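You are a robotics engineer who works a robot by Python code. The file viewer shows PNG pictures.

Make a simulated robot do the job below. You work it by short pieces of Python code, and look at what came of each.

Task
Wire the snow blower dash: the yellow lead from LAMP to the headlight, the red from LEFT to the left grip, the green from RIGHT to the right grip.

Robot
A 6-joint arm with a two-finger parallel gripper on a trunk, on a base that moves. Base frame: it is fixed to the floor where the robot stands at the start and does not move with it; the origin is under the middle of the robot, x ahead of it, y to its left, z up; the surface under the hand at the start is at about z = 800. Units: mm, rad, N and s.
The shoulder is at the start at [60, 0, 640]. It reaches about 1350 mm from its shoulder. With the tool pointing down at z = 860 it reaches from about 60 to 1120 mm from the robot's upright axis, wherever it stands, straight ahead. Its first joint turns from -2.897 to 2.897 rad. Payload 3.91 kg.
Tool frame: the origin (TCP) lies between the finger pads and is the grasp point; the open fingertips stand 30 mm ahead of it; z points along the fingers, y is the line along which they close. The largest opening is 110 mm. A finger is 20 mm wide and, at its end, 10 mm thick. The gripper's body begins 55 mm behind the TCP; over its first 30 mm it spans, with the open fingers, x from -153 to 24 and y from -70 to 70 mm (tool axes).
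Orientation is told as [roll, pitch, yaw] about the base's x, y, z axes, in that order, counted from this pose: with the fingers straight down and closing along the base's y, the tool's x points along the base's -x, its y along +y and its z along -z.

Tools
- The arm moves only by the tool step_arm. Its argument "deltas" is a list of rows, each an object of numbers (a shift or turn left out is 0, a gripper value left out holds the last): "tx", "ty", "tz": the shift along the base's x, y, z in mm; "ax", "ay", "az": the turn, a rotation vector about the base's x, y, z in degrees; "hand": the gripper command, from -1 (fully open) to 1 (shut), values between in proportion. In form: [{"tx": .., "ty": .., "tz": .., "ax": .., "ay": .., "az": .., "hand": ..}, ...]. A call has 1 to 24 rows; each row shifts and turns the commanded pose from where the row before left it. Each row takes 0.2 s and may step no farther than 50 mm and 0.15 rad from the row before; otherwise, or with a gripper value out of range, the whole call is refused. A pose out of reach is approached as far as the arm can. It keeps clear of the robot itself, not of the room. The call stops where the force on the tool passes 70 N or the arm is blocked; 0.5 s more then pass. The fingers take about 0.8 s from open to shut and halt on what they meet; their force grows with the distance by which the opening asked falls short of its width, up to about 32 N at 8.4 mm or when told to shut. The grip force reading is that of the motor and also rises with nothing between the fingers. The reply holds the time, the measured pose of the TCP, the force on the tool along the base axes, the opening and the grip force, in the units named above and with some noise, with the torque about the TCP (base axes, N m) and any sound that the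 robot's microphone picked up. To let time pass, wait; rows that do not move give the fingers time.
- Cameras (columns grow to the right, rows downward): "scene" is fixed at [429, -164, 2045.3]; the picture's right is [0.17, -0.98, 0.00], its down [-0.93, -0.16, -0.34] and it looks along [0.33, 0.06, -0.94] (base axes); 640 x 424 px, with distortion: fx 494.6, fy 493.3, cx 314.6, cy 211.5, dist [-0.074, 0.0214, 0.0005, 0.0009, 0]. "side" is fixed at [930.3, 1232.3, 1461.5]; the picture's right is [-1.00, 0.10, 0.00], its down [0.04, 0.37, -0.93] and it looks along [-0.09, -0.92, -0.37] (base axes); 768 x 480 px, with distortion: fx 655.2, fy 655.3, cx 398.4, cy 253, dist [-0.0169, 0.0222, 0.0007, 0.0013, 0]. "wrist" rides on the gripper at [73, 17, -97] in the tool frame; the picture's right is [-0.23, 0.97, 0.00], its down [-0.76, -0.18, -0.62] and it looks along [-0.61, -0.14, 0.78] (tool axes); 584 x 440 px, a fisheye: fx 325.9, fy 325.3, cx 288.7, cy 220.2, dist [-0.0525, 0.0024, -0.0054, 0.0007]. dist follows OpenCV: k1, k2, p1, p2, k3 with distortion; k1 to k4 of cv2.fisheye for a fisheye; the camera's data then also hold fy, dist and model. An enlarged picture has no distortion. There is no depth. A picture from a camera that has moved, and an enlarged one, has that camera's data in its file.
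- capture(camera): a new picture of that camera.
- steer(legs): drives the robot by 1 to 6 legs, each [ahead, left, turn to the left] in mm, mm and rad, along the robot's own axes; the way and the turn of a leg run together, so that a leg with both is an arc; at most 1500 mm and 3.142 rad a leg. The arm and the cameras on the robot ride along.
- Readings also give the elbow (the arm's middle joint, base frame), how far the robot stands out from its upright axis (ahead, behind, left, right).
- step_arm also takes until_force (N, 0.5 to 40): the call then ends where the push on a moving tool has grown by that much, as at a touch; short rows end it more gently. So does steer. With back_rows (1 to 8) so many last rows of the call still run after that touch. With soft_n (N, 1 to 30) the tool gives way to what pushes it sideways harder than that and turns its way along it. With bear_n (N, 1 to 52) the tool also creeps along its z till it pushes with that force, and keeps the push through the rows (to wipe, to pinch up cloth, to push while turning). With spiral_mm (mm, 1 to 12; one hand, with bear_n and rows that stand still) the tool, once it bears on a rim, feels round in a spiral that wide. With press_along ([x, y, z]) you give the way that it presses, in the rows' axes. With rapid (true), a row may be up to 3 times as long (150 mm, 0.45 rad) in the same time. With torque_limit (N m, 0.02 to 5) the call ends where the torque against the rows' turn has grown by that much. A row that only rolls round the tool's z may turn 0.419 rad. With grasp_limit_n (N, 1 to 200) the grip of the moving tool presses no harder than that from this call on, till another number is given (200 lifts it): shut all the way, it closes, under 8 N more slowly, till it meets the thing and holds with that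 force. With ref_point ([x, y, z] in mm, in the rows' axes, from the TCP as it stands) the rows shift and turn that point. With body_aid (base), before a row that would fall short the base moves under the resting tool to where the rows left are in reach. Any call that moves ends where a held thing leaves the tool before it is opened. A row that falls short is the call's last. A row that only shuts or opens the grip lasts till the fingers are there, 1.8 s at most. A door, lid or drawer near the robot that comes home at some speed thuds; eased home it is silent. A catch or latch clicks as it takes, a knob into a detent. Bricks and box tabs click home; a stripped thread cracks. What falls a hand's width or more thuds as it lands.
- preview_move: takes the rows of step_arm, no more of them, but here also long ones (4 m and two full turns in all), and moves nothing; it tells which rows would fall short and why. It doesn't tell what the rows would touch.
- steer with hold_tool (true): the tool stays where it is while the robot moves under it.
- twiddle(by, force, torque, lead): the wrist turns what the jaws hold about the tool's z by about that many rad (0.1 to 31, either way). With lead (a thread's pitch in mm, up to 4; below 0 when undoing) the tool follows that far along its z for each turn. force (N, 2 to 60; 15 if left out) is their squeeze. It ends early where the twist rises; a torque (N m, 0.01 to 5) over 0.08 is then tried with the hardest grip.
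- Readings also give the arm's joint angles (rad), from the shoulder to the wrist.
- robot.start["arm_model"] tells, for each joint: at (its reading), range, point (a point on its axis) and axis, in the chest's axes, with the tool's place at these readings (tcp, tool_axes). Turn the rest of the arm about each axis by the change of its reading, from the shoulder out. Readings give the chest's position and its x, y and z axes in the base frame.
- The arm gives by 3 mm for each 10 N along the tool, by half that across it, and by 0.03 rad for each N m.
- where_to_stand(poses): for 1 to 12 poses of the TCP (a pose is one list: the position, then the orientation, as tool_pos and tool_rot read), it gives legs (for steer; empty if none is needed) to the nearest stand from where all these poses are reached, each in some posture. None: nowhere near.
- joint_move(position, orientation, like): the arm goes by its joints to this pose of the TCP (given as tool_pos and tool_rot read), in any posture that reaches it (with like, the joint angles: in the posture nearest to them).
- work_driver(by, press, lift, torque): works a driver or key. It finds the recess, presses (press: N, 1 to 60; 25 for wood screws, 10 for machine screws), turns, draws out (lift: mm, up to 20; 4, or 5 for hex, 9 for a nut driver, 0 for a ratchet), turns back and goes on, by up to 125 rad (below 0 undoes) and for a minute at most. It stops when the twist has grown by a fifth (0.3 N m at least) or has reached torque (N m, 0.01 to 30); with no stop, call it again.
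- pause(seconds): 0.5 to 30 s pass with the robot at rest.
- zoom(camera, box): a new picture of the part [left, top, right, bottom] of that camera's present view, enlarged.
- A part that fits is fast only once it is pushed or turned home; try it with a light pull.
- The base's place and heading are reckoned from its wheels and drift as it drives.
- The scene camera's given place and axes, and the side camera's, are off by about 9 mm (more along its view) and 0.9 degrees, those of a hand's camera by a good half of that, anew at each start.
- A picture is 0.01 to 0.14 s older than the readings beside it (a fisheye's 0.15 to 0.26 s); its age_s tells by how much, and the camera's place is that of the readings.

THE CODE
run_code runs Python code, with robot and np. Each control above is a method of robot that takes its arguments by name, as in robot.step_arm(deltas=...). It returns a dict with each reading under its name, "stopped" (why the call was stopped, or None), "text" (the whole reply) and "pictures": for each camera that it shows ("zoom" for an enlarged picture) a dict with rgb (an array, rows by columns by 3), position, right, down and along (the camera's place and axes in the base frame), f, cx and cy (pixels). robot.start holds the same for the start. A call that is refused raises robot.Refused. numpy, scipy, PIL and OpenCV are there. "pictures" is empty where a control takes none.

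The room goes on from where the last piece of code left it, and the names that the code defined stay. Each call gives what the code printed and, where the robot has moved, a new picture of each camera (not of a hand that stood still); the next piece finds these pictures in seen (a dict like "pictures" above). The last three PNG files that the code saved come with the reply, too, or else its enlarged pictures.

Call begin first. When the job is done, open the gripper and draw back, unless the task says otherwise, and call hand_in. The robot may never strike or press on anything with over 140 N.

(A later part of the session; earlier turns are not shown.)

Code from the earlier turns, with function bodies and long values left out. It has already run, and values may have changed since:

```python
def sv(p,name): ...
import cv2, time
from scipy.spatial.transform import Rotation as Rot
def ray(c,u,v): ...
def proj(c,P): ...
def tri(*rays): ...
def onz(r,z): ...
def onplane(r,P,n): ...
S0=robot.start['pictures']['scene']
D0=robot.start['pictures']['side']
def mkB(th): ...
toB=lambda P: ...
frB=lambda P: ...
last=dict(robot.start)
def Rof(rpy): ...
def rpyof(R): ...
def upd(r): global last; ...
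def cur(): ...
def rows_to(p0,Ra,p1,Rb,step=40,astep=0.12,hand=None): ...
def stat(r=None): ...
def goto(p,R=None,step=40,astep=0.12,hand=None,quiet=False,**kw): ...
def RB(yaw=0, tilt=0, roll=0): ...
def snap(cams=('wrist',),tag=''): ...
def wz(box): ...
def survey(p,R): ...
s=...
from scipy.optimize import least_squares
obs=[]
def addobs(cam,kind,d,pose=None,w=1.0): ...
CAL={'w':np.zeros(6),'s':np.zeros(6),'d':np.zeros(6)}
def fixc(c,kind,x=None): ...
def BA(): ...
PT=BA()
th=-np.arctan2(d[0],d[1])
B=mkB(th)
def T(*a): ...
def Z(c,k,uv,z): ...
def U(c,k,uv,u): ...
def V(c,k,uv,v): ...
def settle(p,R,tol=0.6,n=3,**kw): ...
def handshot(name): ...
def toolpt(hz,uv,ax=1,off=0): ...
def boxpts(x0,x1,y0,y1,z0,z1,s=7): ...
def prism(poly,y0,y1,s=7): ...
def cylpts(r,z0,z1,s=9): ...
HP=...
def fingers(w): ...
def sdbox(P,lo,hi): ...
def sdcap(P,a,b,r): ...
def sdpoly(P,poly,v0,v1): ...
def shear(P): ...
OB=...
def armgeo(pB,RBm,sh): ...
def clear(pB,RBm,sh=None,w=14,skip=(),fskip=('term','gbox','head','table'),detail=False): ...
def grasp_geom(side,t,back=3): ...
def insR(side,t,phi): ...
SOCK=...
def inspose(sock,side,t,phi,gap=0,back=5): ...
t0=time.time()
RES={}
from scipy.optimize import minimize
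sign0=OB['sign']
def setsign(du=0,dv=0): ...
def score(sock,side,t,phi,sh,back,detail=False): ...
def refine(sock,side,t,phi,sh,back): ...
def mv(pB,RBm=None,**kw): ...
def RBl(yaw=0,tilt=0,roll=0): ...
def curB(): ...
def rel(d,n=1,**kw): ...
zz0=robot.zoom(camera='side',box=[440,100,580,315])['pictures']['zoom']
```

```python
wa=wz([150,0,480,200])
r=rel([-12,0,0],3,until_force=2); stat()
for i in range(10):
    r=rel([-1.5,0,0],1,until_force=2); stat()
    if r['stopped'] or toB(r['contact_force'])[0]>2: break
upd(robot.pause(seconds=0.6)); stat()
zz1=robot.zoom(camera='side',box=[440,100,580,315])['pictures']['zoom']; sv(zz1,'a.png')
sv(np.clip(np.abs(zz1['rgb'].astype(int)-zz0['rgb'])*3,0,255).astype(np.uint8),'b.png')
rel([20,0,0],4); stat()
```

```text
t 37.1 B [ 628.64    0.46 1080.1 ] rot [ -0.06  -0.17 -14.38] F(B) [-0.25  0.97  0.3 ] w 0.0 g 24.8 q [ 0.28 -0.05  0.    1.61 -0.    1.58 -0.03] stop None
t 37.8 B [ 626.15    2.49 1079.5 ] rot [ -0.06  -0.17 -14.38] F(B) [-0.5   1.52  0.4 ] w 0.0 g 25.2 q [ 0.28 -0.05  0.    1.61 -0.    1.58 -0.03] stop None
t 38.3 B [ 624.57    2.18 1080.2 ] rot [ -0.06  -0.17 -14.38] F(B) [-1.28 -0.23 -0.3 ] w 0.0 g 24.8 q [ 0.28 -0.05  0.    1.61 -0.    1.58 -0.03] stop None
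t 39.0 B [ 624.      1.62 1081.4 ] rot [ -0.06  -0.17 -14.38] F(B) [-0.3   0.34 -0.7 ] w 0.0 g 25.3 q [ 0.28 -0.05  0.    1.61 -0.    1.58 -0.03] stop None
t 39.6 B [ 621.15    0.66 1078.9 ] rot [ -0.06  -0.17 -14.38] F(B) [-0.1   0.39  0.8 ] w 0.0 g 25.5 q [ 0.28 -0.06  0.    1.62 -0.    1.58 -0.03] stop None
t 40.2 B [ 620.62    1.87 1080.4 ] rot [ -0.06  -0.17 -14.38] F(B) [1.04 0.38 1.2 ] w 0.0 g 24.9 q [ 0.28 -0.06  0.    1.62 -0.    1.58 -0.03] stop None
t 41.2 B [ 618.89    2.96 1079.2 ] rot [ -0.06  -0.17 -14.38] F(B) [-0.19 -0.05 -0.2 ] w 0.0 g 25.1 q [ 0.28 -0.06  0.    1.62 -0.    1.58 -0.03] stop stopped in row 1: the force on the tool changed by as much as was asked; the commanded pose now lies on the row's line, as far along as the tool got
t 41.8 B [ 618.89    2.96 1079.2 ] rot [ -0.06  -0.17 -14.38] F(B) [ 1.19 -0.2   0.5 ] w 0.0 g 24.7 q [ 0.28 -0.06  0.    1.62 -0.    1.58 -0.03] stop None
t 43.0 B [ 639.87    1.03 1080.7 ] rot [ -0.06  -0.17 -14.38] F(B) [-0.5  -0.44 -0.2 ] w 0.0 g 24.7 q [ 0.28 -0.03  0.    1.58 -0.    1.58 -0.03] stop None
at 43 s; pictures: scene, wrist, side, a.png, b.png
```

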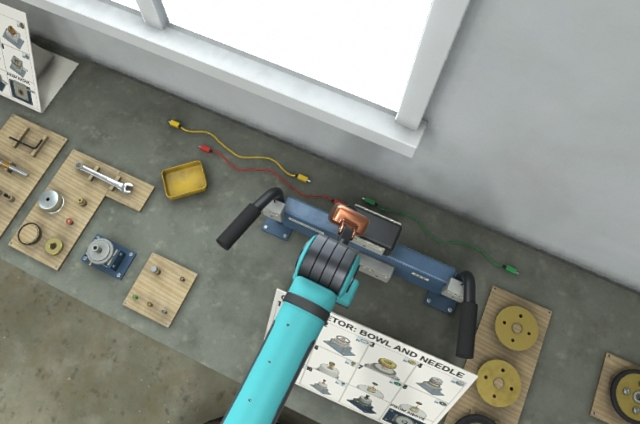

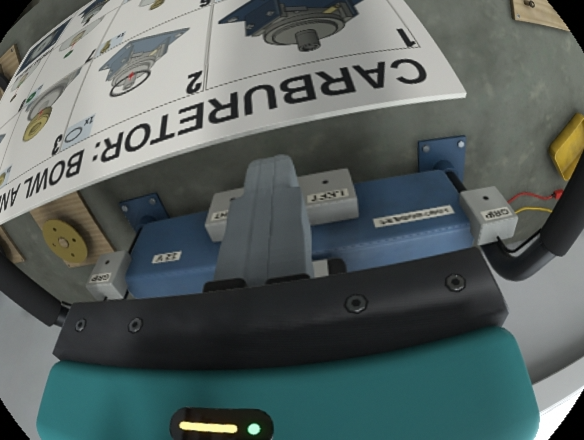

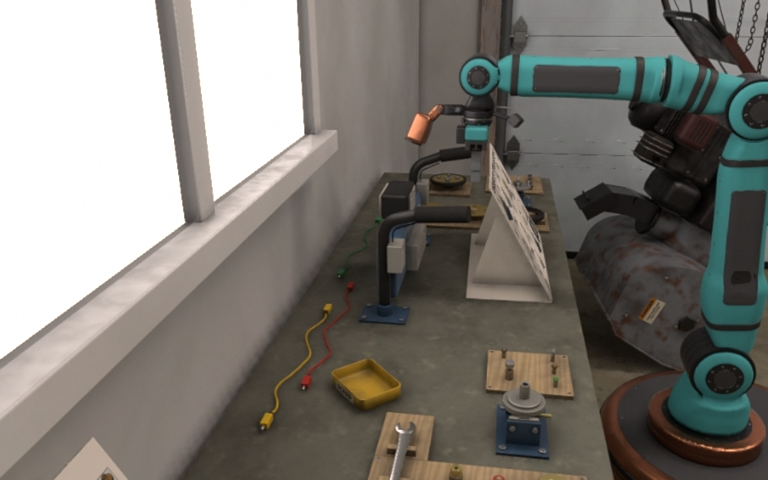

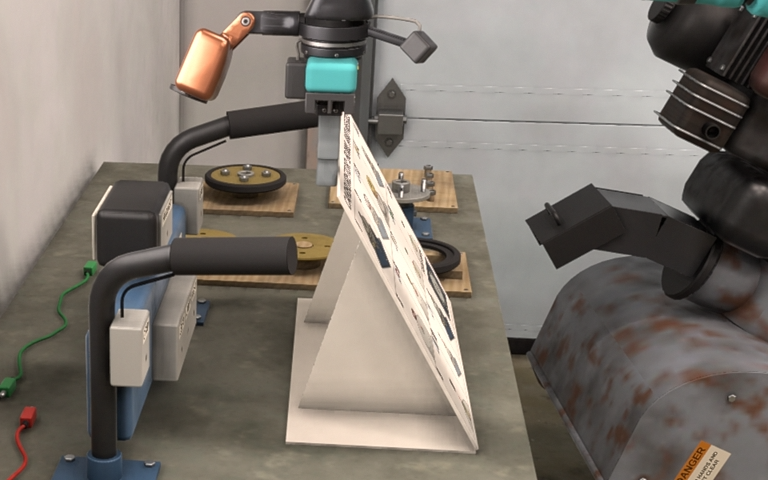

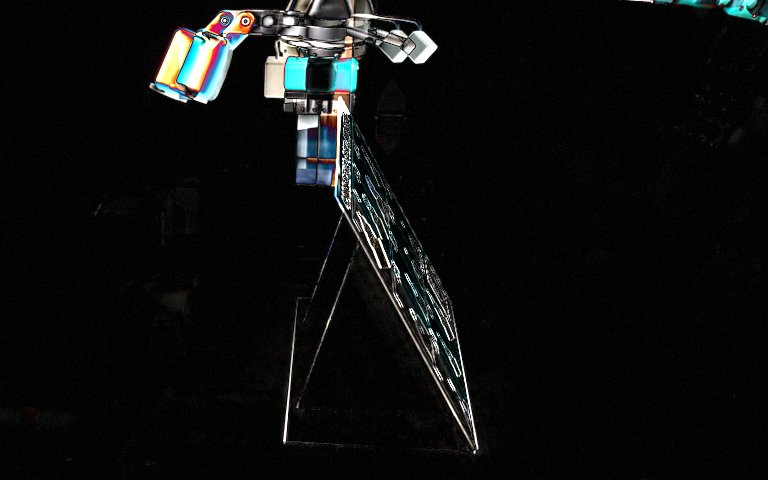

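```python
for du,dv in ((-70,0),(-100,0),(-90,-35),(-90,200)):
    setsign(du,dv); print('sign shift',du,dv)
    for a in [('B',15,-28,(130,100)),('B',27,-10,(130,0)),('A',52,80,(130,700)) if dv<=0 else ('A',52,-60,(130,-500))]:
        refine('LAMP',*a,4)
setsign(0)
zf=robot.zoom(camera='scene',box=[200,330,420,424])['pictures']['zoom']; sv(zf,'a.png')
print([Z(S0,'s',uv,800) for uv in [(0,259),(120,316),(250,381),(325,420)]])
print([Z(D0,'d',uv,800) for uv in [(549,178),(575,300),(612,478)]], Z(zz0,'d',(471,175),800), Z(zz0,'d',(532,478),800))
```

```text
sign shift -70 0
LAMP B back 4 t,phi [ 16.63 -29.4 ] sh 135 262.84611486542013 -> 12.3 [[(12.3, 'dash', 'cam'), (12.3, 'head', 'cam'), (16.0, 'term', 'palm'), (16.5, 'sign', 'fore')], [(12.3, 'head', 'cam'), (12.3, 'sign', 'fore'), (12.4, 'dash', 'cam'), (27.2, 'term', 'palm')]]
LAMP B back 4 t,phi [24.37 -4.78] sh 131.3515649161127 107.08872212242568 -> 6.1 [[(6.1, 'head', 'cam'), (14.4, 'sign', 'fore'), (28.5, 'dash', 'fing'), (45.3, 'term', 'palm')], [(6.1, 'sign', 'copper'), (17.2, 'head', 'cam'), (40.5, 'dash', 'fing'), (53.0, 'term', 'palm')]]
LAMP A back 4 t,phi [50.39 47.44] sh 84.04045984429175 1051.1850711419866 -> 8.5 [[(11.4, 'dash', 'copper'), (18.9, 'sign', 'fore'), (31.1, 'head', 'copper'), (42.7, 'gbox', 'copper')], [(8.5, 'sign', 'cam'), (22.2, 'dash', 'copper'), (39.8, 'head', 'copper'), (43.5, 'gbox', 'copper')]]
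sign shift -100 0
LAMP B back 4 t,phi [ 19.03 -29.64] sh 97.30699148977268 44.194049641629185 -> 13.9 [[(13.9, 'dash', 'cam'), (14.0, 'head', 'cam'), (18.3, 'sign', 'fore'), (19.2, 'term', 'palm')], [(13.9, 'sign', 'fore'), (15.4, 'head', 'cam'), (15.8, 'dash', 'cam'), (30.6, 'term', 'palm')]]
LAMP B back 4 t,phi [28.63  1.16] sh 135 433.05373203182967 -> 18.1 [[(18.1, 'head', 'cam'), (22.5, 'sign', 'fore'), (28.5, 'dash', 'fing'), (51.6, 'term', 'palm')], [(18.2, 'sign', 'fore'), (30.0, 'head', 'cam'), (40.5, 'dash', 'fing'), (59.6, 'term', 'palm')]]
LAMP A back 4 t,phi [57.09 56.28] sh 135 1049.7298650255834 -> 28.5 [[(28.5, 'dash', 'fing'), (31.8, 'gbox', 'copper'), (35.2, 'sign', 'wrist'), (35.8, 'table', 'cam')], [(28.6, 'sign', 'cam'), (35.8, 'table', 'cam'), (39.5, 'gbox', 'copper'), (40.5, 'dash', 'fing')]]
sign shift -90 -35
LAMP B back 4 t,phi [ 19.98 -29.71] sh 135 277.717098485877 -> 14.5 [[(14.5, 'dash', 'cam'), (14.6, 'head', 'cam'), (18.8, 'sign', 'fore'), (20.5, 'term', 'palm')], [(14.5, 'sign', 'fore'), (17.1, 'head', 'cam'), (17.6, 'dash', 'cam'), (31.9, 'term', 'palm')]]
LAMP B back 4 t,phi [29.35 15.96] sh 135 763.279849468588 -> 19.2 [[(19.2, 'head', 'cam'), (28.5, 'dash', 'fing'), (30.8, 'sign', 'copper'), (39.8, 'term', 'palm')], [(19.3, 'sign', 'copper'), (31.0, 'head', 'cam'), (40.5, 'dash', 'fing'), (50.0, 'term', 'palm')]]
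LAMP A back 4 t,phi [56.56 50.96] sh 49.53827230643383 914.6789124359364 -> 28.2 [[(28.2, 'dash', 'copper'), (37.0, 'sign', 'fore'), (38.1, 'gbox', 'copper'), (38.3, 'table', 'cam')], [(28.3, 'sign', 'cam'), (38.3, 'table', 'cam'), (40.2, 'dash', 'copper'), (44.3, 'gbox', 'copper')]]
sign shift -90 200
LAMP B back 4 t,phi [ 17.5  -29.51] sh 110.10017412016005 78.22999268402398 -> 12.9 [[(12.9, 'dash', 'cam'), (13.0, 'head', 'cam'), (17.2, 'term', 'palm'), (17.4, 'sign', 'fore')], [(13.0, 'sign', 'fore'), (13.3, 'head', 'cam'), (13.4, 'dash', 'cam'), (28.4, 'term', 'palm')]]
LAMP B back 4 t,phi [27.12 -0.32] sh 106.47476848286267 427.8988201598945 -> 13.9 [[(13.9, 'head', 'cam'), (17.9, 'sign', 'fore'), (28.5, 'dash', 'fing'), (51.2, 'term', 'palm')], [(13.9, 'sign', 'fore'), (25.8, 'head', 'cam'), (40.5, 'dash', 'fing'), (58.9, 'term', 'palm')]]
LAMP A back 4 t,phi [ 55.4  -57.17] sh -3.2284085890751157 -987.2789142618058 -> 24.6 [[(24.6, 'dash', 'copper'), (26.6, 'gbox', 'copper'), (33.7, 'sign', 'fore'), (36.2, 'table', 'palm')], [(24.7, 'sign', 'cam'), (33.6, 'gbox', 'copper'), (36.2, 'table', 'palm'), (36.6, 'dash', 'copper')]]
[array([397.88, 821.47, 800.  ]), array([412.17, 451.21, 800.  ]), array([415.29,  86.23, 800.  ]), array([ 411.76, -112.43,  800.  ])]
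[array([ 405.35, -938.85,  800.  ]), array([405.4 ,  71.43, 800.  ]), array([406.59, 650.65, 800.  ])] [ 405.19 -934.84  800.  ] [408.61 140.69 800.  ]
at 43 s; pictures: a.png
```

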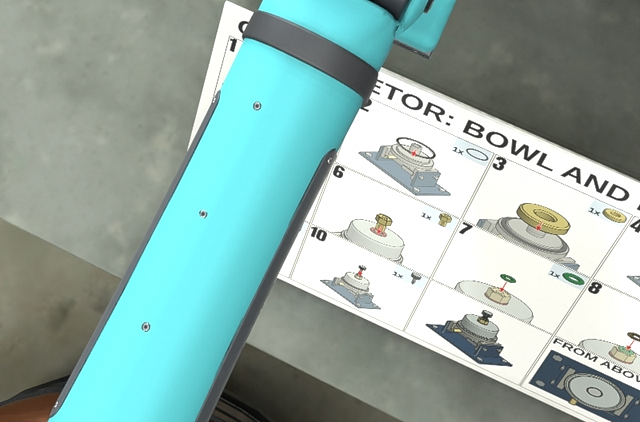

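```python
mv([640,0,1250],RBl(0,0),hand=-1)
mv([480,450,1400],RBl(80,15))
upd(robot.pause(seconds=0.5)); sA=snap(); sv(sA['wrist'],'a.png')
mv([300,400,1400],RBl(120,15))
upd(robot.pause(seconds=0.5)); sB=snap()
```

```text
t 44.4 B [ 639.94   -0.81 1250.3 ] rot [ -0.17  -0.06 -14.84] F(B) [-0.44  0.5  -1.1 ] w 110.1 g 0.0 q [ 0.28  0.05  0.    1.17 -0.    1.91 -0.02] stop None
t 48.2 B [ 489.8   417.67 1387.4 ] rot [  0.46 -14.32  59.19] F(B) [-0.46 -0.22 -0.1 ] w 110.1 g 0.1 q [-0.45  0.15  0.    0.77  0.16  2.01 -0.51] stop None
t 50.1 B [ 408.09  409.11 1388.5 ] rot [  0.   -14.9   78.95] F(B) [ 1.07 -0.54  0.4 ] w 110.1 g 0.0 q [-0.51  0.04  0.    0.9   0.22  2.01 -0.75] stop None
at 51 s; pictures: scene, wrist, side, a.png
```

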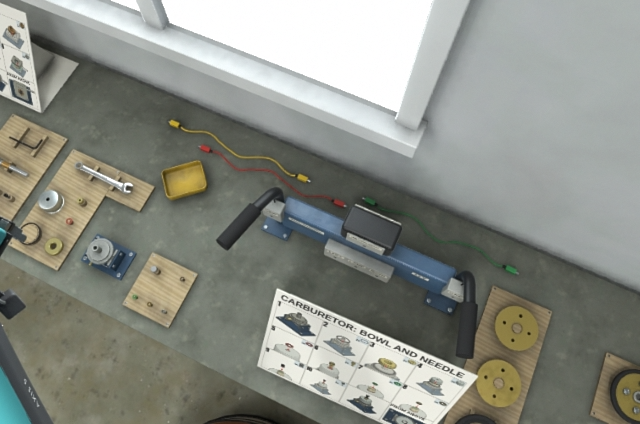

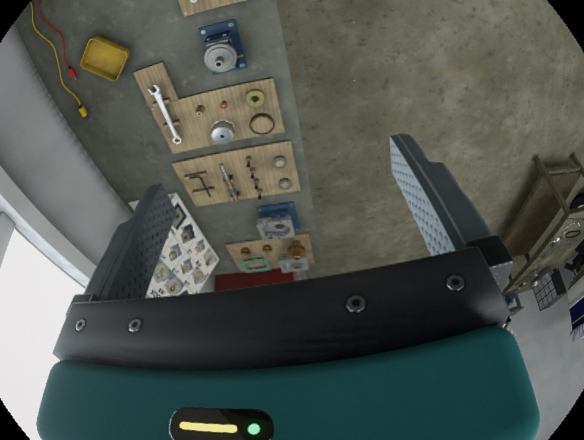

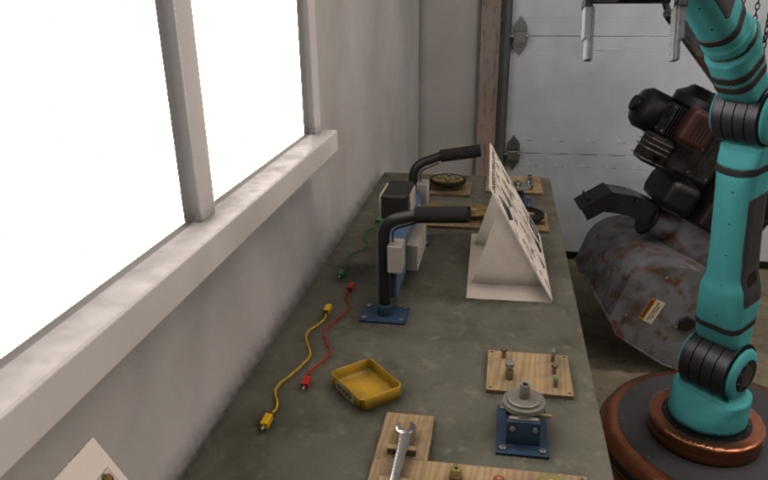

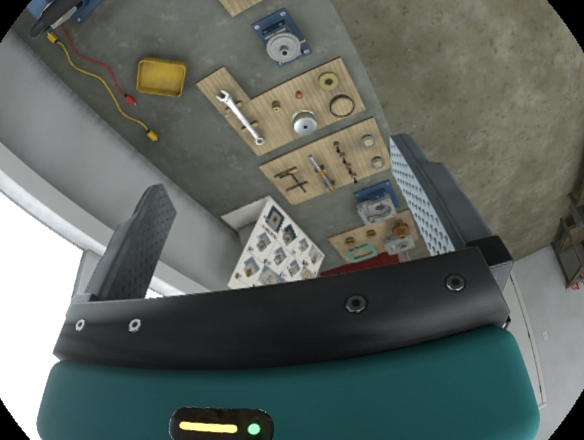

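```python
print(last['text'])
def goto(p,R=None,step=40,astep=0.12,hand=None,quiet=False,**kw):
    p0,Ra=cur(); R=Ra if R is None else R
    rows=rows_to(p0,Ra,p,R,step,astep,hand)
    for i in range(0,len(rows),24):
        r=upd(robot.step_arm(deltas=rows[i:i+24],**kw))
        if r['stopped']: print('STOPPED',r['stopped']); break
    if not r['stopped'] and np.linalg.norm(cur()[0]-p)>8:
        print(r['text']); raise RuntimeError('fell short')
    if not quiet: stat()
    return r
def shB(): return toB(last['chest position'])[:2]
for tl in (0,-10,-20):
  for du in (0,-90):
    Rg=RBl(90,tl,30); pg=np.array([608+du,-120,1060.])
    g=armgeo(pg,Rg,shB()); print(tl,du,np.degrees(np.arccos(g[2]@Rg[:,2])),Rg[:,2],Rg[:,1])
setsign(-90)
t0=time.time()
for sock in ['HEAD','GL','GR','LEFT','RIGHT']:
    out=[]
    for side in 'AB':
        for t in range(-10,45,10):
            for phi in range(-100,101,10):
                c=min([clear(*inspose(sock,side,t,phi,g)) for g in (0,13)])
                if c[0]>6:
                    for sh in [(130,-350),(130,0),(130,300)]:
                        out.append((min(clear(*inspose(sock,side,t,phi,g),sh) for g in (0,13)),side,t,phi,sh))
    out.sort(reverse=True); RES[sock]=out
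    print(sock,time.time()-t0)
    for sh in [(130,-350),(130,0),(130,300)]:
        for o in [o for o in out if o[4]==sh][:4]: print('  ',o)
setsign(0)
```

```text
time_s: 50.6
tool_pos: [498.8, 291.9, 1388.5]
tool_rot: [0.001, -0.26, 1.375]
contact_force: [-0.2, -0.1, 0.0]
mean force: [-0.2, 0.24, 0.06]
wrist_torque: [0.0, 0.03, 0.02]
gripper_width: 110.1
grip_force: 0.1
joint angles: [-0.513, 0.042, 0.0, 0.904, 0.218, 2.012, -0.75]
elbow: [124.4, 32.0, 1232.6]
robot x, y, heading: [-1.5, 1.0, 0.001]
stands out: [569.0, 305.0, 430.0, 305.0]
chest position: [61.0, 0.9, 639.4]
chest axes: [[1.0, 0.0, -0.0026], [0.0, 1.0, -0.0009], [0.0026, 0.0009, 1.0]]
0 0 116.00615496991932 [-0.5   0.   -0.87] [-0.87  0.    0.5 ]
0 -90 114.65273587964654 [-0.5   0.   -0.87] [-0.87  0.    0.5 ]
-10 0 113.76991415830285 [-0.49 -0.17 -0.85] [-0.87  0.    0.5 ]
-10 -90 112.41274236715682 [-0.49 -0.17 -0.85] [-0.87  0.    0.5 ]
-20 0 111.30622097266512 [-0.47 -0.34 -0.81] [-0.87  0.    0.5 ]
-20 -90 110.12126407370947 [-0.47 -0.34 -0.81] [-0.87  0.    0.5 ]
HEAD 15.702284812927246
   ((20.4, 'dash', 'fing'), 'B', 40, 0, (130, -350))
   ((20.4, 'dash', 'fing'), 'A', 40, 0, (130, -350))
   ((19.2, 'dash', 'fing'), 'B', 30, 0, (130, -350))
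   ((19.2, 'dash', 'fing'), 'A', 30, 0, (130, -350))
   ((20.4, 'dash', 'fing'), 'B', 40, 0, (130, 0))
   ((20.4, 'dash', 'fing'), 'A', 40, 0, (130, 0))
   ((19.2, 'dash', 'fing'), 'B', 30, 0, (130, 0))
   ((19.2, 'dash', 'fing'), 'A', 30, 0, (130, 0))
   ((20.4, 'dash', 'fing'), 'B', 40, 0, (130, 300))
   ((20.4, 'dash', 'fing'), 'A', 40, 0, (130, 300))
   ((19.2, 'dash', 'fing'), 'B', 30, 0, (130, 300))
   ((19.2, 'dash', 'fing'), 'A', 30, 0, (130, 300))
GL 27.578572988510132
   ((26.2, 'dash', 'fing'), 'B', 40, 90, (130, -350))
   ((26.2, 'dash', 'fing'), 'A', 40, 90, (130, -350))
   ((24.1, 'dash', 'fing'), 'B', 40, 80, (130, -350))
   ((24.1, 'dash', 'fing'), 'A', 40, 80, (130, -350))
   ((26.2, 'dash', 'fing'), 'B', 40, 90, (130, 0))
   ((26.2, 'dash', 'fing'), 'A', 40, 90, (130, 0))
   ((24.2, 'dash', 'fing'), 'B', 30, 90, (130, 0))
   ((24.2, 'dash', 'fing'), 'A', 30, 90, (130, 0))
   ((26.2, 'dash', 'fing'), 'B', 40, 90, (130, 300))
   ((26.2, 'dash', 'fing'), 'A', 40, 90, (130, 300))
   ((24.2, 'dash', 'fing'), 'B', 30, 90, (130, 300))
   ((24.2, 'dash', 'fing'), 'A', 30, 90, (130, 300))
GR 39.469515800476074
   ((26.2, 'dash', 'fing'), 'B', 40, -90, (130, -350))
   ((26.2, 'dash', 'fing'), 'A', 40, -90, (130, -350))
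   ((24.2, 'dash', 'fing'), 'B', 30, -90, (130, -350))
   ((24.2, 'dash', 'fing'), 'A', 30, -90, (130, -350))
   ((18.5, 'dash', 'fing'), 'B', 10, 60, (130, 0))
   ((17.9, 'dash', 'fing'), 'B', 10, 50, (130, 0))
   ((17.7, 'dash', 'fing'), 'B', 20, 50, (130, 0))
   ((10.5, 'handleR', 'palm'), 'B', 30, 40, (130, 0))
   ((18.5, 'dash', 'fing'), 'B', 10, 60, (130, 300))
   ((17.9, 'dash', 'fing'), 'B', 10, 50, (130, 300))
   ((17.7, 'dash', 'fing'), 'B', 20, 50, (130, 300))
   ((10.5, 'handleR', 'palm'), 'B', 30, 40, (130, 300))
LEFT 50.363868713378906
   ((13.9, 'handleL', 'wrist'), 'B', 10, 30, (130, -350))
   ((13.1, 'sign', 'fore'), 'B', 20, 30, (130, -350))
   ((12.9, 'head', 'cam'), 'B', 20, 20, (130, -350))
   ((9.2, 'head', 'cam'), 'B', 10, 20, (130, -350))
   ((12.9, 'head', 'cam'), 'B', 20, 20, (130, 0))
   ((10.5, 'table', 'palm'), 'B', 30, 90, (130, 0))
   ((10.5, 'handleL', 'wrist'), 'B', 10, 30, (130, 0))
   ((9.4, 'sign', 'fore'), 'B', 20, 30, (130, 0))
   ((19.5, 'sign', 'copper'), 'B', 30, 30, (130, 300))
   ((18.7, 'handleL', 'wrist'), 'B', 20, 30, (130, 300))
   ((17.5, 'handleL', 'wrist'), 'B', 30, 40, (130, 300))
   ((12.9, 'head', 'cam'), 'B', 20, 20, (130, 300))
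RIGHT 61.44710445404053
   ((23.2, 'head', 'cam'), 'B', 20, -10, (130, -350))
   ((21.4, 'head', 'cam'), 'B', 10, -10, (130, -350))
   ((20.0, 'dash', 'cam'), 'B', 10, -20, (130, -350))
   ((17.8, 'sign', 'fore'), 'B', 20, -20, (130, -350))
   ((23.2, 'head', 'cam'), 'B', 20, -10, (130, 0))
   ((21.4, 'head', 'cam'), 'B', 10, -10, (130, 0))
   ((20.0, 'dash', 'cam'), 'B', 10, -20, (130, 0))
   ((17.7, 'sign', 'fore'), 'B', 20, -20, (130, 0))
   ((23.2, 'head', 'cam'), 'B', 20, -10, (130, 300))
   ((22.8, 'sign', 'fore'), 'B', 20, -20, (130, 300))
   ((21.4, 'head', 'cam'), 'B', 10, -10, (130, 300))
   ((20.0, 'dash', 'cam'), 'B', 10, -20, (130, 300))
at 51 s; pictures: none, as the robot has not moved
```

```python
def hw(w): return 1-2*w/110.
Rg=RBl(90,-20,30); pg=np.array([609.5,-120,1061.])-Rg[:,2]*3
mv([600,100,1280],RBl(90,0,0),hand=hw(50))
mv(pg-Rg[:,2]*110,Rg)
print(clear(pg,Rg,shB(),w=50,fskip=('sign',),detail=True))
mv(pg-Rg[:,2]*45,Rg,step=20); upd(robot.pause(seconds=0.5)); stat()
s=snap(); c=fixc(s['wrist'],'w')
im=s['wrist']['rgb'].copy()
for v in range(-330,91,15):
    uv=proj(c,frB([608+(90-v)*0.012,v,1061])); cv2.circle(im,tuple(int(round(x)) for x in uv),2,(255,0,0),-1)
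sv(im,'a.png')
```

```text
t 53.7 B [ 601.17   98.29 1276.7 ] rot [ 0.17 -0.34 75.29] F(B) [ 0.41  0.42 -0.3 ] w 50.7 g 0.1 q [ 0.11  0.02  0.    1.16  0.01  1.96 -1.42] stop None
time_s: 54.7
tool_pos: [607.4, -96.1, 1250.2]
tool_rot: [0.1, 0.061, 1.339]
contact_force: [-0.3, -0.1, 0.2]
wrist_torque: [0.01, 0.01, -0.01]
gripper_width: 50.7
grip_force: 0.1
joint angles: [0.157, 0.042, 0.0, 1.189, -0.059, 2.011, -1.517]
elbow: [130.3, -13.3, 1232.2]
out of reach, approached as far as the arm can: row 2 (row 2: joint 5 at its end (1 is at the shoulder); short by 27.0 mm and 0.087 rad)
joints allow a turn about the tool's z of: [3.84, -0.698]
robot x, y, heading: [-1.5, 1.0, 0.001]
stands out: [686.0, 305.0, 305.0, 305.0]
chest position: [61.9, -0.1, 638.6]
chest axes: [[1.0, 0.0001, -0.003], [-0.0001, 1.0, 0.0003], [0.003, -0.0003, 1.0]]
Traceback (most recent call last):
  File "code21", line 5, in <module>
    mv(pg-Rg[:,2]*110,Rg)
    ~~^^^^^^^^^^^^^^^^^^^
  File "code16", line 3, in mv
    return goto(frB(pB),None if RBm is None else B@RBm,**kw)
  File "code20", line 10, in goto
    print(r['text']); raise RuntimeError('fell short')
                      ^^^^^^^^^^^^^^^^^^^^^^^^^^^^^^^^
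RuntimeError: fell short
at 55 s; pictures: scene, wrist, side
```

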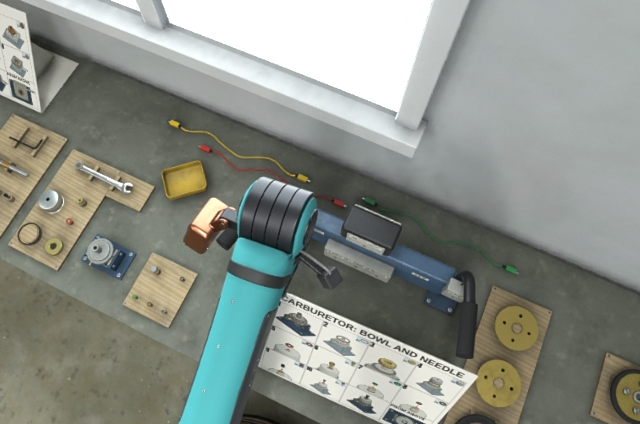

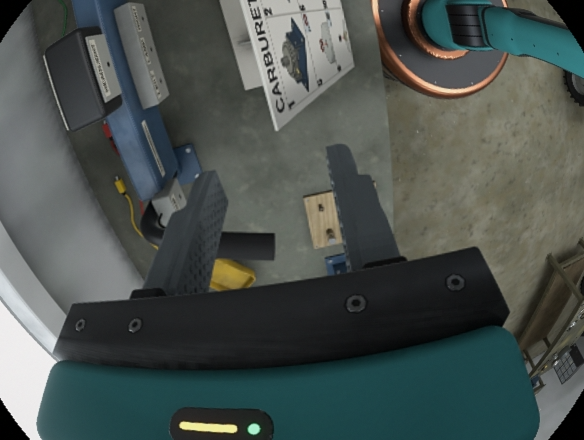

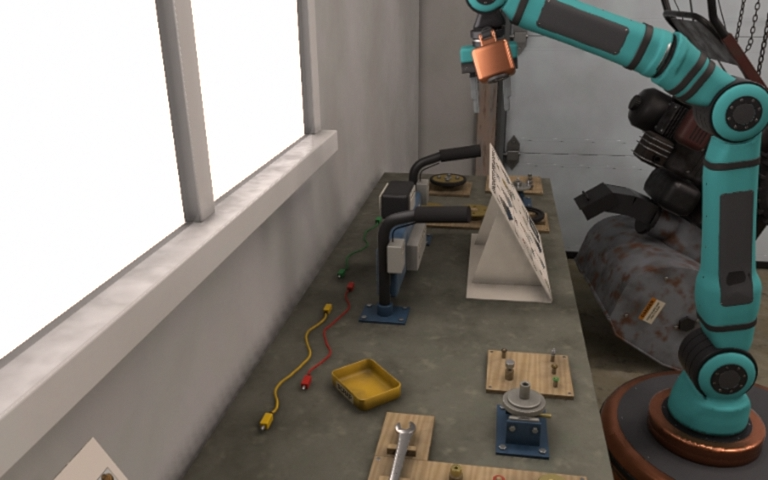

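```python
OFF=np.zeros(3)   # bench origin in the robot's believed base frame
def toB(P): return (np.array(P,float)-OFF)@B
def frB(P): return np.array(P,float)@B.T+OFF
def vB(v): return np.array(v,float)@B
def rel(d,n=1,**kw):
    dd=B@np.array(d,float)/n
    return upd(robot.step_arm(deltas=[dict(tx=float(dd[0]),ty=float(dd[1]),tz=float(dd[2]))]*n,**kw))
def stat(r=None):
    r=r or last
    print('t',r['time_s'],'B',toB(r['tool_pos']),'rot',np.degrees(r['tool_rot']),'F(B)',vB(r.get('mean force',r['contact_force'])),'w',r['gripper_width'],'g',r['grip_force'],'q',np.array(r['joint angles'])[[0,1,3,4,5,6]],'stop',r['stopped'])
def wristq(pB,RBm,sh=None):
    sh=shB() if sh is None else sh
    g=armgeo(pB,RBm,sh)
    if g is None: return None
    W,E,fd,S=g; e=W-S; e[2]=0; e/=np.linalg.norm(e); a2=np.cross([0,0,1.],e)
    z=RBm[:,2]; q5=np.arccos(np.clip(fd@z,-1,1)); a5=np.cross(fd,z); a5/=np.linalg.norm(a5)
    q4=np.arctan2(np.cross(a2,a5)@fd,a2@a5); y=RBm[:,1]
    q6=np.arctan2(np.cross(a5,y)@z,a5@y)
    return np.array([q4,q5,q6])
print(wristq(*curB()),last['joint angles'])
mv([560,150,1230],RBl(45,0,0))
print(wristq(*curB()),last['joint angles'])
x,y,h=last['robot x, y, heading']
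tgt=frB([65,280,0])[:2]-[x,y]; c_,s_=np.cos(h),np.sin(h)
leg=[float(c_*tgt[0]+s_*tgt[1]),float(-s_*tgt[0]+c_*tgt[1]),0.0]; print(leg)
r=upd(robot.steer(legs=[leg,[0,0,float(th-h)]])); print(r['text']); print(shB())
```

```text
[-0.06  2.01 -1.51] [0.157, 0.042, 0.0, 1.189, -0.059, 2.011, -1.517]
t 57.2 B [ 558.79  150.94 1231.1 ] rot [-0.11  0.34 30.37] F(B) [0.82 0.01 0.2 ] w 50.7 g 0.0 q [-0.01 -0.07  1.34 -0.01  1.87 -0.53] stop None
[-0.    1.87 -0.52] [-0.007, -0.068, 0.0, 1.342, -0.007, 1.869, -0.525]
[135.81227061664933, 253.13418302994435, 0.0]
time_s: 60.1
tool_pos: [699.0, 119.2, 1230.8]
tool_rot: [-0.002, 0.007, 0.283]
contact_force: [-0.5, 0.6, 0.2]
wrist_torque: [0.01, -0.04, -0.03]
gripper_width: 50.7
grip_force: 0.0
joint angles: [-0.007, -0.066, 0.0, 1.34, -0.005, 1.869, -0.525]
elbow: [200.9, 239.8, 1234.5]
robot x, y, heading: [135.8, 257.4, -0.243]
stands out: [723.0, 305.0, 305.0, 305.0]
chest position: [197.2, 242.8, 638.9]
chest axes: [[0.9699, -0.2434, -0.0026], [0.2434, 0.9699, -0.0001], [0.0025, -0.0006, 1.0]]
[128.98 284.96]
at 60 s; pictures: scene, wrist, side
```

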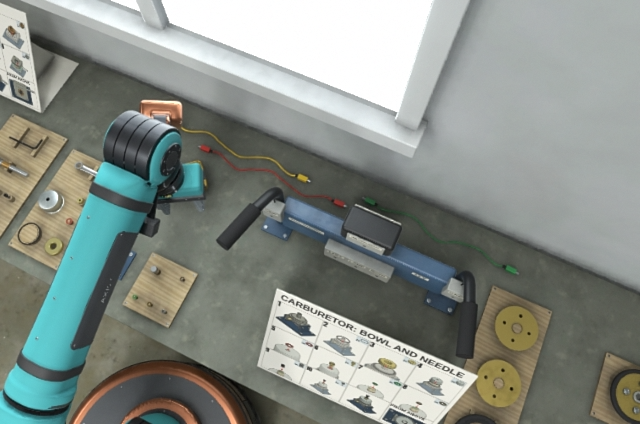

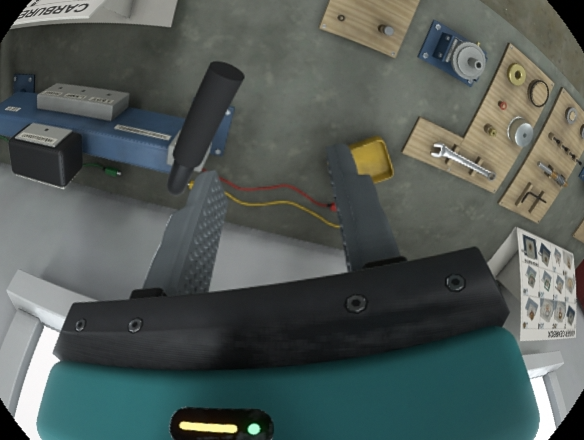

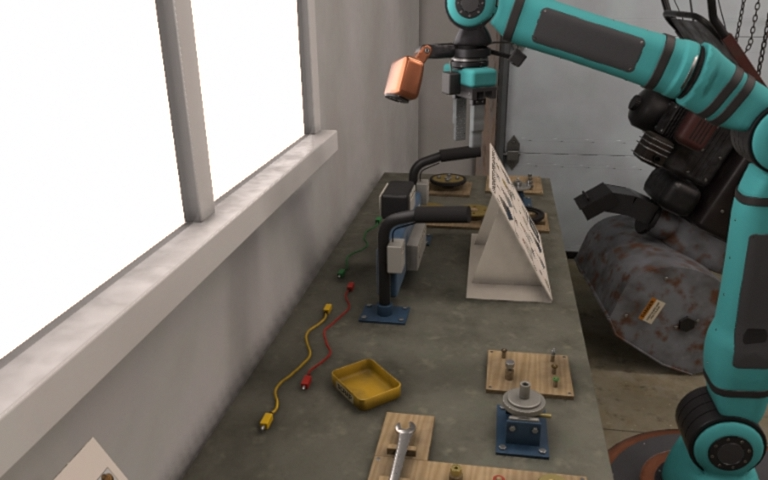

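```python
B0=B.copy(); th0=th
PB={n:p@B0 for n,p in PT.items() if n!='gRt'}
def camB(c,kind):
    o=fixc(c,kind); Bm,of=(B,OFF) if kind=='w' else (B0,np.zeros(3))
    o['position']=(o['position']-of)@Bm
    for k in('right','down','along'): o[k]=o[k]@Bm
    return o
def darkblob(img,uv,r=9):
    g=cv2.GaussianBlur(img.astype(np.float32).mean(2),(0,0),0.8)
    x,y=int(round(uv[0])),int(round(uv[1]))
    if x-r<0 or y-r<0 or x+r>=g.shape[1] or y+r>=g.shape[0]: return None
    p=g[y-r:y+r+1,x-r:x+r+1]; bg=np.median(p); mn=p.min()
    if bg-mn<25: return None
    n,l=cv2.connectedComponents((p<(bg+mn)/2).astype(np.uint8))
    best=None
    for i in range(1,n):
        ys,xs=np.nonzero(l==i)
        if xs.min()==0 or ys.min()==0 or xs.max()==2*r or ys.max()==2*r: continue
        c=np.array([xs.mean()+x-r,ys.mean()+y-r])
        if best is None or len(xs)>best[1]: best=(c,len(xs))
    return None if best is None else best[0]
def overlay(c,pts,col=(255,0,0),img=None):
    im=(c['rgb'] if img is None else img).copy()
    for n,P in pts.items():
        if (np.array(P)-c['position'])@c['along']<20: continue
        uv=proj(c,P)
        if np.abs(uv).max()<3000:
            cv2.drawMarker(im,(int(round(uv[0])),int(round(uv[1]))),col,cv2.MARKER_CROSS,7,1); cv2.putText(im,n,(int(uv[0])+5,int(uv[1])-5),0,0.35,col,1)
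    return im
regs=[]
for p,R,n in [([690,100,1150],RBl(0,5),'a'),([690,-40,1130],RBl(0,5),'b'),([690,-180,1150],RBl(0,5),'c')]:
    print(clear(np.array(p,float),R,shB(),w=110),wristq(np.array(p,float),R))
    mv(p,R,hand=-1); upd(robot.pause(seconds=0.6))
    z=wz([150,0,430,200]); regs.append(z); sv(overlay(camB(z,'w'),PB),n+'.png')
```

```text
(78.7, 'handleL', 'fing') [ 0.03  1.63 -0.33]
t 62.3 B [ 689.71  101.3  1150.  ] rot [  0.23  -4.93 -14.44] F(B) [-0.39 -0.1   0.8 ] w 109.7 g 0.2 q [ 0.34 -0.02  1.44  0.03  1.63 -0.33] stop None
(78.9, 'sign', 'fing') [ 0.04  1.61 -0.54]
t 64.3 B [ 690.67  -38.03 1131.2 ] rot [  0.    -5.16 -14.73] F(B) [ 0.24  0.27 -0.7 ] w 109.7 g 0.0 q [ 0.55  0.08  1.37  0.04  1.61 -0.53] stop None
(67.7, 'handleR', 'fing') [ 0.06  1.7  -0.7 ]
t 66.3 B [ 690.18 -182.09 1150.5 ] rot [ -0.17  -4.7  -14.9 ] F(B) [ 0.52 -0.79 -0.5 ] w 109.7 g 0.1 q [ 0.72  0.24  1.13  0.05  1.7  -0.7 ] stop None
at 67 s; pictures: scene, wrist, side, a.png, b.png, c.png
```

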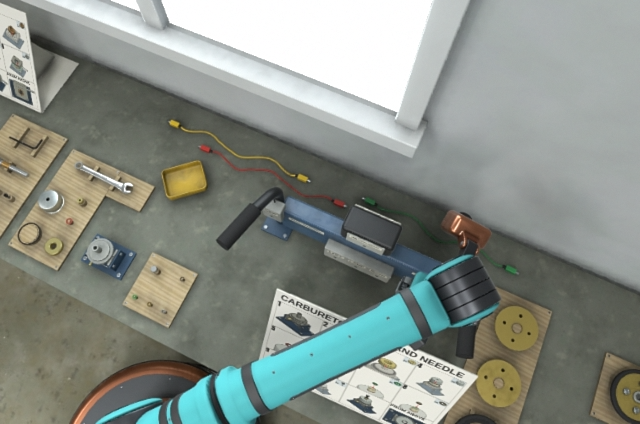

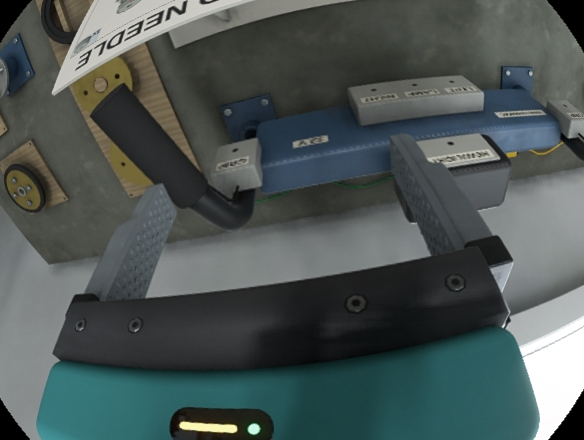

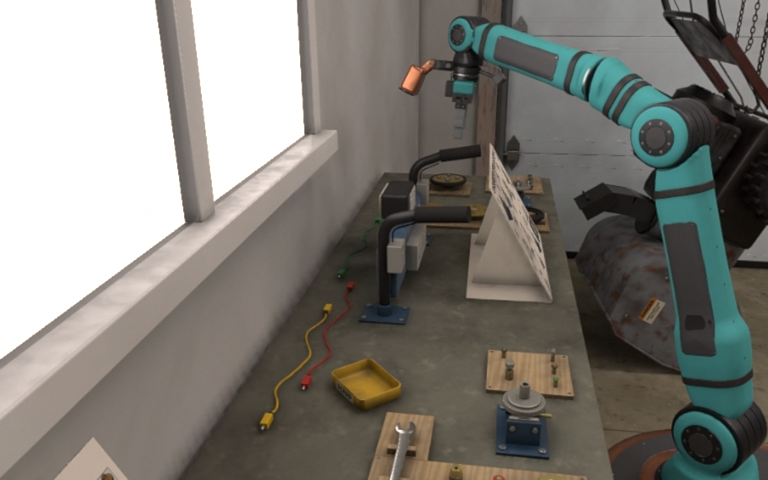

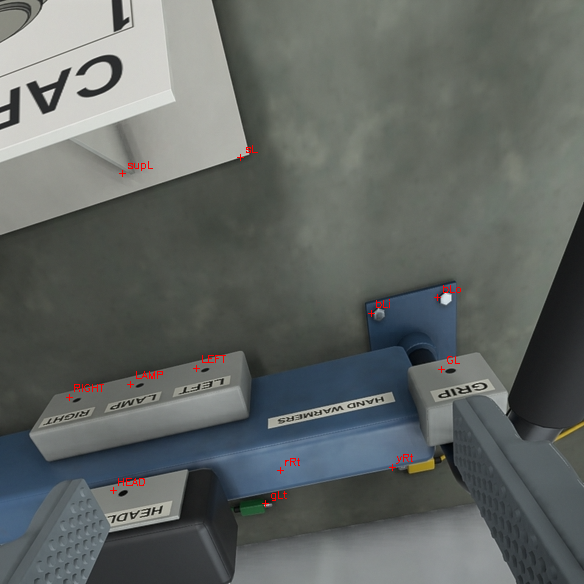

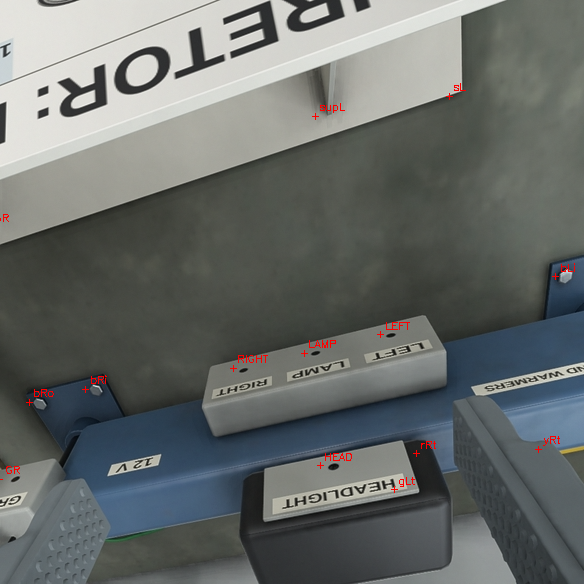

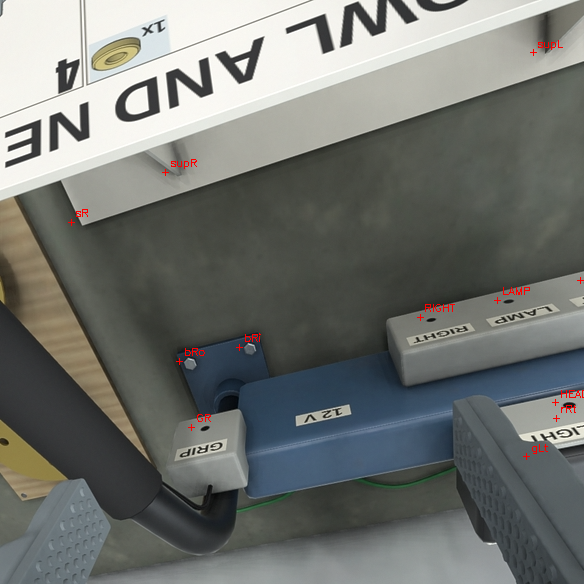

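```python
OBS=[(c,k,n,uv,0) for c,k,n,uv,w in obs if n not in('gRt',)]
def addo(c,d,stand,refine=True):
    for n,uv in d.items():
        if refine and n in SOCK:
            b=darkblob(c['rgb'],uv)
            if b is not None: uv=b
        OBS.append((c,'w',n,np.array(uv,float),stand))
for i,(c,k,n,uv,st) in enumerate(OBS):
    if n in SOCK and k!='d':
        b=darkblob(c['rgb'],uv,6)
        if b is not None and np.linalg.norm(b-uv)<2.5: OBS[i]=(c,k,n,b,st)
addo(regs[0],dict(RIGHT=(77,399),LAMP=(139,385),LEFT=(205,370),HEAD=(123,493),GL=(450,370),bLi=(379,314),bLo=(446,298)),1)
addo(regs[1],dict(RIGHT=(243,370),LAMP=(315,353),LEFT=(390,335),HEAD=(333,467),GR=(14,479),bLi=(565,276),bRi=(96,389),bRo=(39,402)),1)
addo(regs[2],dict(RIGHT=(431,319),LAMP=(508,301),HEAD=(569,406),GR=(205,428),bRi=(250,348),bRo=(190,363)),1)
STAND={0:np.zeros(3),1:np.zeros(3)}
def standBO(s):
    # believed = Rz(a)*(true - c) + c + t, c near the dash
    c=B0@np.array([760,-30,0.]); Rz=mkB(np.radians(s[2])); return Rz@B0, c-Rz@c+np.array([s[0],s[1],0])
def camB2(c,kind,cal,s):
    o=fixc(c,kind,cal); Bm,of=standBO(s if kind=='w' else np.zeros(3))
    o['position']=(o['position']-of)@Bm
    for k in('right','down','along'): o[k]=o[k]@Bm
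    return o
def BA2():
    global PB
    names=sorted({o[2] for o in OBS}); ns=len(STAND)-1
    cams=[]; 
    for o in OBS:
        if not any(o[0] is c for c,_,_ in cams): cams.append((o[0],o[1],o[4]))
    grp=[[o for o in OBS if o[0] is c] for c,_,_ in cams]
    def res(x):
        cal={'w':x[:6],'s':x[6:12],'d':x[12:18]}; st=np.r_[np.zeros(3),x[18:18+3*ns]].reshape(-1,3); P=dict(zip(names,x[18+3*ns:].reshape(-1,3)))
        r=[]
        for (c,k,s),g in zip(cams,grp):
            r+=list((np.atleast_2d(proj(camB2(c,k,cal[k],st[s]),[P[o[2]] for o in g]))-[o[3] for o in g]).ravel())
        r+=list(x[:3]/3)+list(x[3:6]/0.35)+list(x[6:9]/7)+list(x[9:12]/0.6)+list(x[12:15]/7)+list(x[15:18]/0.6)
        r+=list((P['LEFT']+P['RIGHT']-2*P['LAMP'])*5)+[(P['LEFT'][2]-P['RIGHT'][2])*5,(P['GL'][2]-P['GR'][2])*3,(P['HEAD'][1]-P['LAMP'][1])*2,(P['GL'][1]+P['GR'][1]-2*P['LAMP'][1])*2,(P['LEFT'][0]-P['RIGHT'][0]-(P['GL'][0]-P['GR'][0])*.24)*5]
        r+=[(P[a][2]-P['bLi'][2])*2 for a in('bLo','bRi','bRo')]
        return np.array(r)
    x0=np.r_[CAL['w'],CAL['s'],CAL['d'],np.ravel([STAND[i] for i in range(1,ns+1)]),np.ravel([PB[n] for n in names])]
    x=least_squares(res,x0,loss='soft_l1').x
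    CAL.update(w=x[:6],s=x[6:12],d=x[12:18])
    for i in range(ns): STAND[i+1]=x[18+3*i:21+3*i]
    PB=dict(zip(names,x[18+3*ns:].reshape(-1,3)))
    r=res(x)[:2*len(OBS)]; print('rms',np.sqrt((r**2).mean()),CAL,STAND)
BA2()
B,OFF=standBO(STAND[1])
for n,p in PB.items(): print(n,p)
for n in SOCK: SOCK[n]=PB[n].copy()
print(shB())
```

```text
rms 0.7730195591601257 {'w': array([ 6.53,  0.33, -2.8 , -0.05,  0.27,  0.06]), 's': array([ 5.03, -4.97, 12.47,  0.09,  0.32, -0.39]), 'd': array([-4.83,  8.13, -5.28, -0.24,  0.16,  0.57])} {0: array([0., 0., 0.]), 1: array([4.82, 6.73, 0.14])}
GL [775.88 197.2  929.29]
GR [ 775.19 -258.99  929.26]
HEAD [786.35 -31.12 976.83]
LAMP [762.87 -30.91 867.15]
LEFT [762.94  24.04 867.15]
RIGHT [762.79 -85.83 867.14]
bLi [776.22 169.64 805.18]
bLo [776.14 225.18 805.37]
bRi [ 775.88 -230.62  805.07]
bRo [ 775.68 -286.7   805.11]
gLt [959.29  29.31 803.64]
rRt [920.32  55.57 801.34]
sL [649.86  90.71 800.21]
sR [ 656.94 -328.19  799.15]
supL [639.88   5.52 800.48]
supR [ 644.47 -246.82  799.12]
yRt [940.44 174.43 807.11]
[126.58 276.47]
at 67 s; pictures: none, as the robot has not moved
```

```python
def interp(p0,Ra,p1,Rb,ds=10,da=3):
    rv=Rot.from_matrix(Rb@Ra.T).as_rotvec(); n=max(1,int(np.ceil(max(np.linalg.norm(p1-p0)/ds,np.degrees(np.linalg.norm(rv))/da))))
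    return [(p0+(p1-p0)*f,Rot.from_rotvec(rv*f).as_matrix()@Ra) for f in np.linspace(0,1,n+1)]
def chk(wps,w=14,start=True,sh=None,show=True,**kw):
    wps=[(np.array(p,float),R) for p,R in wps]
    if start: wps=[curB()]+wps
    sh=shB() if sh is None else sh; worst=1e9; prev=None; ok=True
    for i in range(len(wps)-1):
        ps=interp(*wps[i],*wps[i+1]); cs=[clear(p,R,sh,w=w,**kw) for p,R in ps]; qs=[wristq(p,R,sh) for p,R in ps]
        if any(q is None for q in qs): print('seg',i,'out of reach'); return -999
        qs=np.array(qs); j=int(np.argmin([c[0] for c in cs])); worst=min(worst,cs[j][0])
        bad=np.abs(qs[:,0]).max()>2.8 or qs[:,1].max()>1.985 or np.abs(qs[:,2]).max()>2.96 or np.abs(np.diff(qs,axis=0)).max()>0.6
        if bad: ok=False
        if show: print('seg',i,'min',cs[j],'at %.2f'%(j/(len(ps)-1)),'q4',qs[[0,-1],0],'q5',round(qs[:,1].min(),2),round(qs[:,1].max(),2),'q6',qs[[0,-1],2],'BAD' if bad else '')
    return worst if ok else -500
def run(wps,w=14,need=8,ckw={},**kw):
    c=chk(wps,w,**ckw)
    if c<need: raise RuntimeError('path check failed %s'%c)
    for p,R in wps:
        r=mv(p,R,quiet=True,**kw)
        if r['stopped']: break
    stat(); return r
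Rg=RBl(90,-10,30); pg=np.array([609.5,-120,1061.])-Rg[:,2]*3
robot.step_arm(deltas=[dict(hand=hw(50))])
run([([680,-120,1160],RBl(45,0,5)),(pg-Rg[:,2]*70,Rg),(pg-Rg[:,2]*45,Rg)],w=50)
upd(robot.pause(seconds=0.5))
s=snap(); c=camB(s['wrist'],'w')
im=s['wrist']['rgb'].copy()
for v in range(-330,91,15):
    uv=proj(c,[608+(90-v)*0.012,v,1061]); cv2.circle(im,tuple(int(round(x)) for x in uv),1,(255,0,0),-1)
sv(im,'a.png')
```

```text
seg 0 min (79.4, 'sign', 'fing') at 0.94 q4 [0.05 0.01] q5 1.7 1.86 q6 [-0.69 -1.41] 
seg 1 min (np.float64(-114.61704079400069), 'q5', '') at 0.79 q4 [ 0.01 -0.44] q5 1.86 2.0 q6 [-1.41 -2.24] BAD
seg 2 min (np.float64(-114.11337744914148), 'q5', '') at 0.00 q4 [-0.44 -0.44] q5 1.94 1.99 q6 [-2.24 -2.23] BAD
Traceback (most recent call last):
  File "code25", line 26, in <module>
    run([([680,-120,1160],RBl(45,0,5)),(pg-Rg[:,2]*70,Rg),(pg-Rg[:,2]*45,Rg)],w=50)
    ~~~^^^^^^^^^^^^^^^^^^^^^^^^^^^^^^^^^^^^^^^^^^^^^^^^^^^^^^^^^^^^^^^^^^^^^^^^^^^^
  File "code25", line 19, in run
    if c<need: raise RuntimeError('path check failed %s'%c)
               ^^^^^^^^^^^^^^^^^^^^^^^^^^^^^^^^^^^^^^^^^^^^
RuntimeError: path check failed -500
at 68 s; pictures: scene, wrist, side
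```

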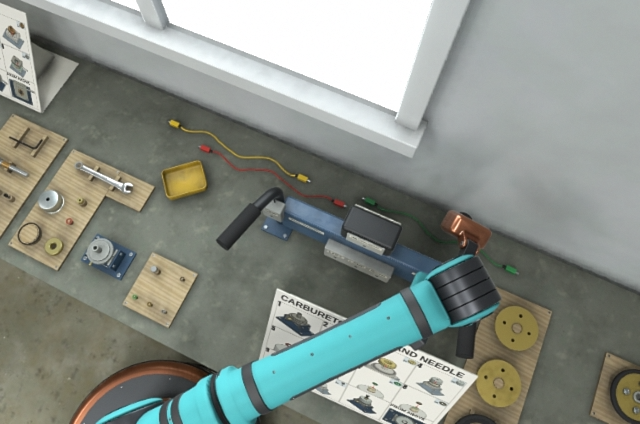

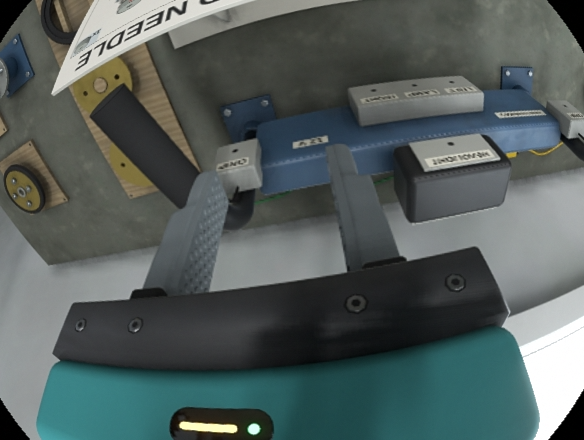

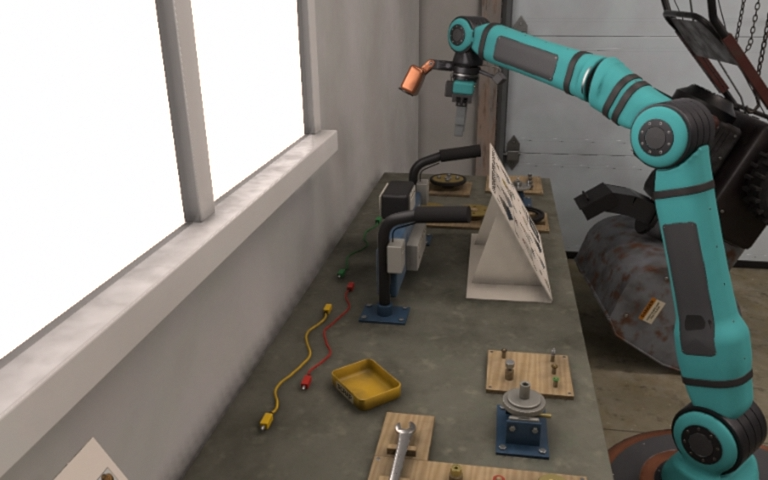

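```python
Rg=RBl(90,-22,30); pg=np.array([609.5,-120,1061.])-Rg[:,2]*3
run([([680,-120,1150],RBl(45,-5,0)),(pg-Rg[:,2]*70,Rg),(pg-Rg[:,2]*45,Rg)],w=50)
upd(robot.pause(seconds=0.5))
s=snap(); c=camB(s['wrist'],'w')
im=s['wrist']['rgb'].copy()
for v in range(-330,91,15):
    uv=proj(c,[608+(90-v)*0.012,v,1061]); cv2.circle(im,tuple(int(round(x)) for x in uv),1,(255,0,0),-1)
sv(im,'a.png')
```

```text
seg 0 min (68.8, 'sign', 'fing') at 1.00 q4 [ 0.05 -0.09] q5 1.7 1.76 q6 [-0.69 -1.4 ] 
seg 1 min (40.3, 'sign', 'fing') at 1.00 q4 [-0.09 -0.6 ] q5 1.76 1.88 q6 [-1.4  -2.22] 
seg 2 min (23.4, 'sign', 'fing') at 1.00 q4 [-0.6  -0.59] q5 1.81 1.86 q6 [-2.22 -2.21] 
t 72.7 B [ 629.28 -103.46 1098.  ] rot [32.26 18.96 86.8 ] F(B) [-0.27  0.24  0.1 ] w 49.8 g 0.0 q [ 0.48  0.13  1.45 -0.6   1.82 -2.21] stop None
at 73 s; pictures: scene, wrist, side, a.png
```

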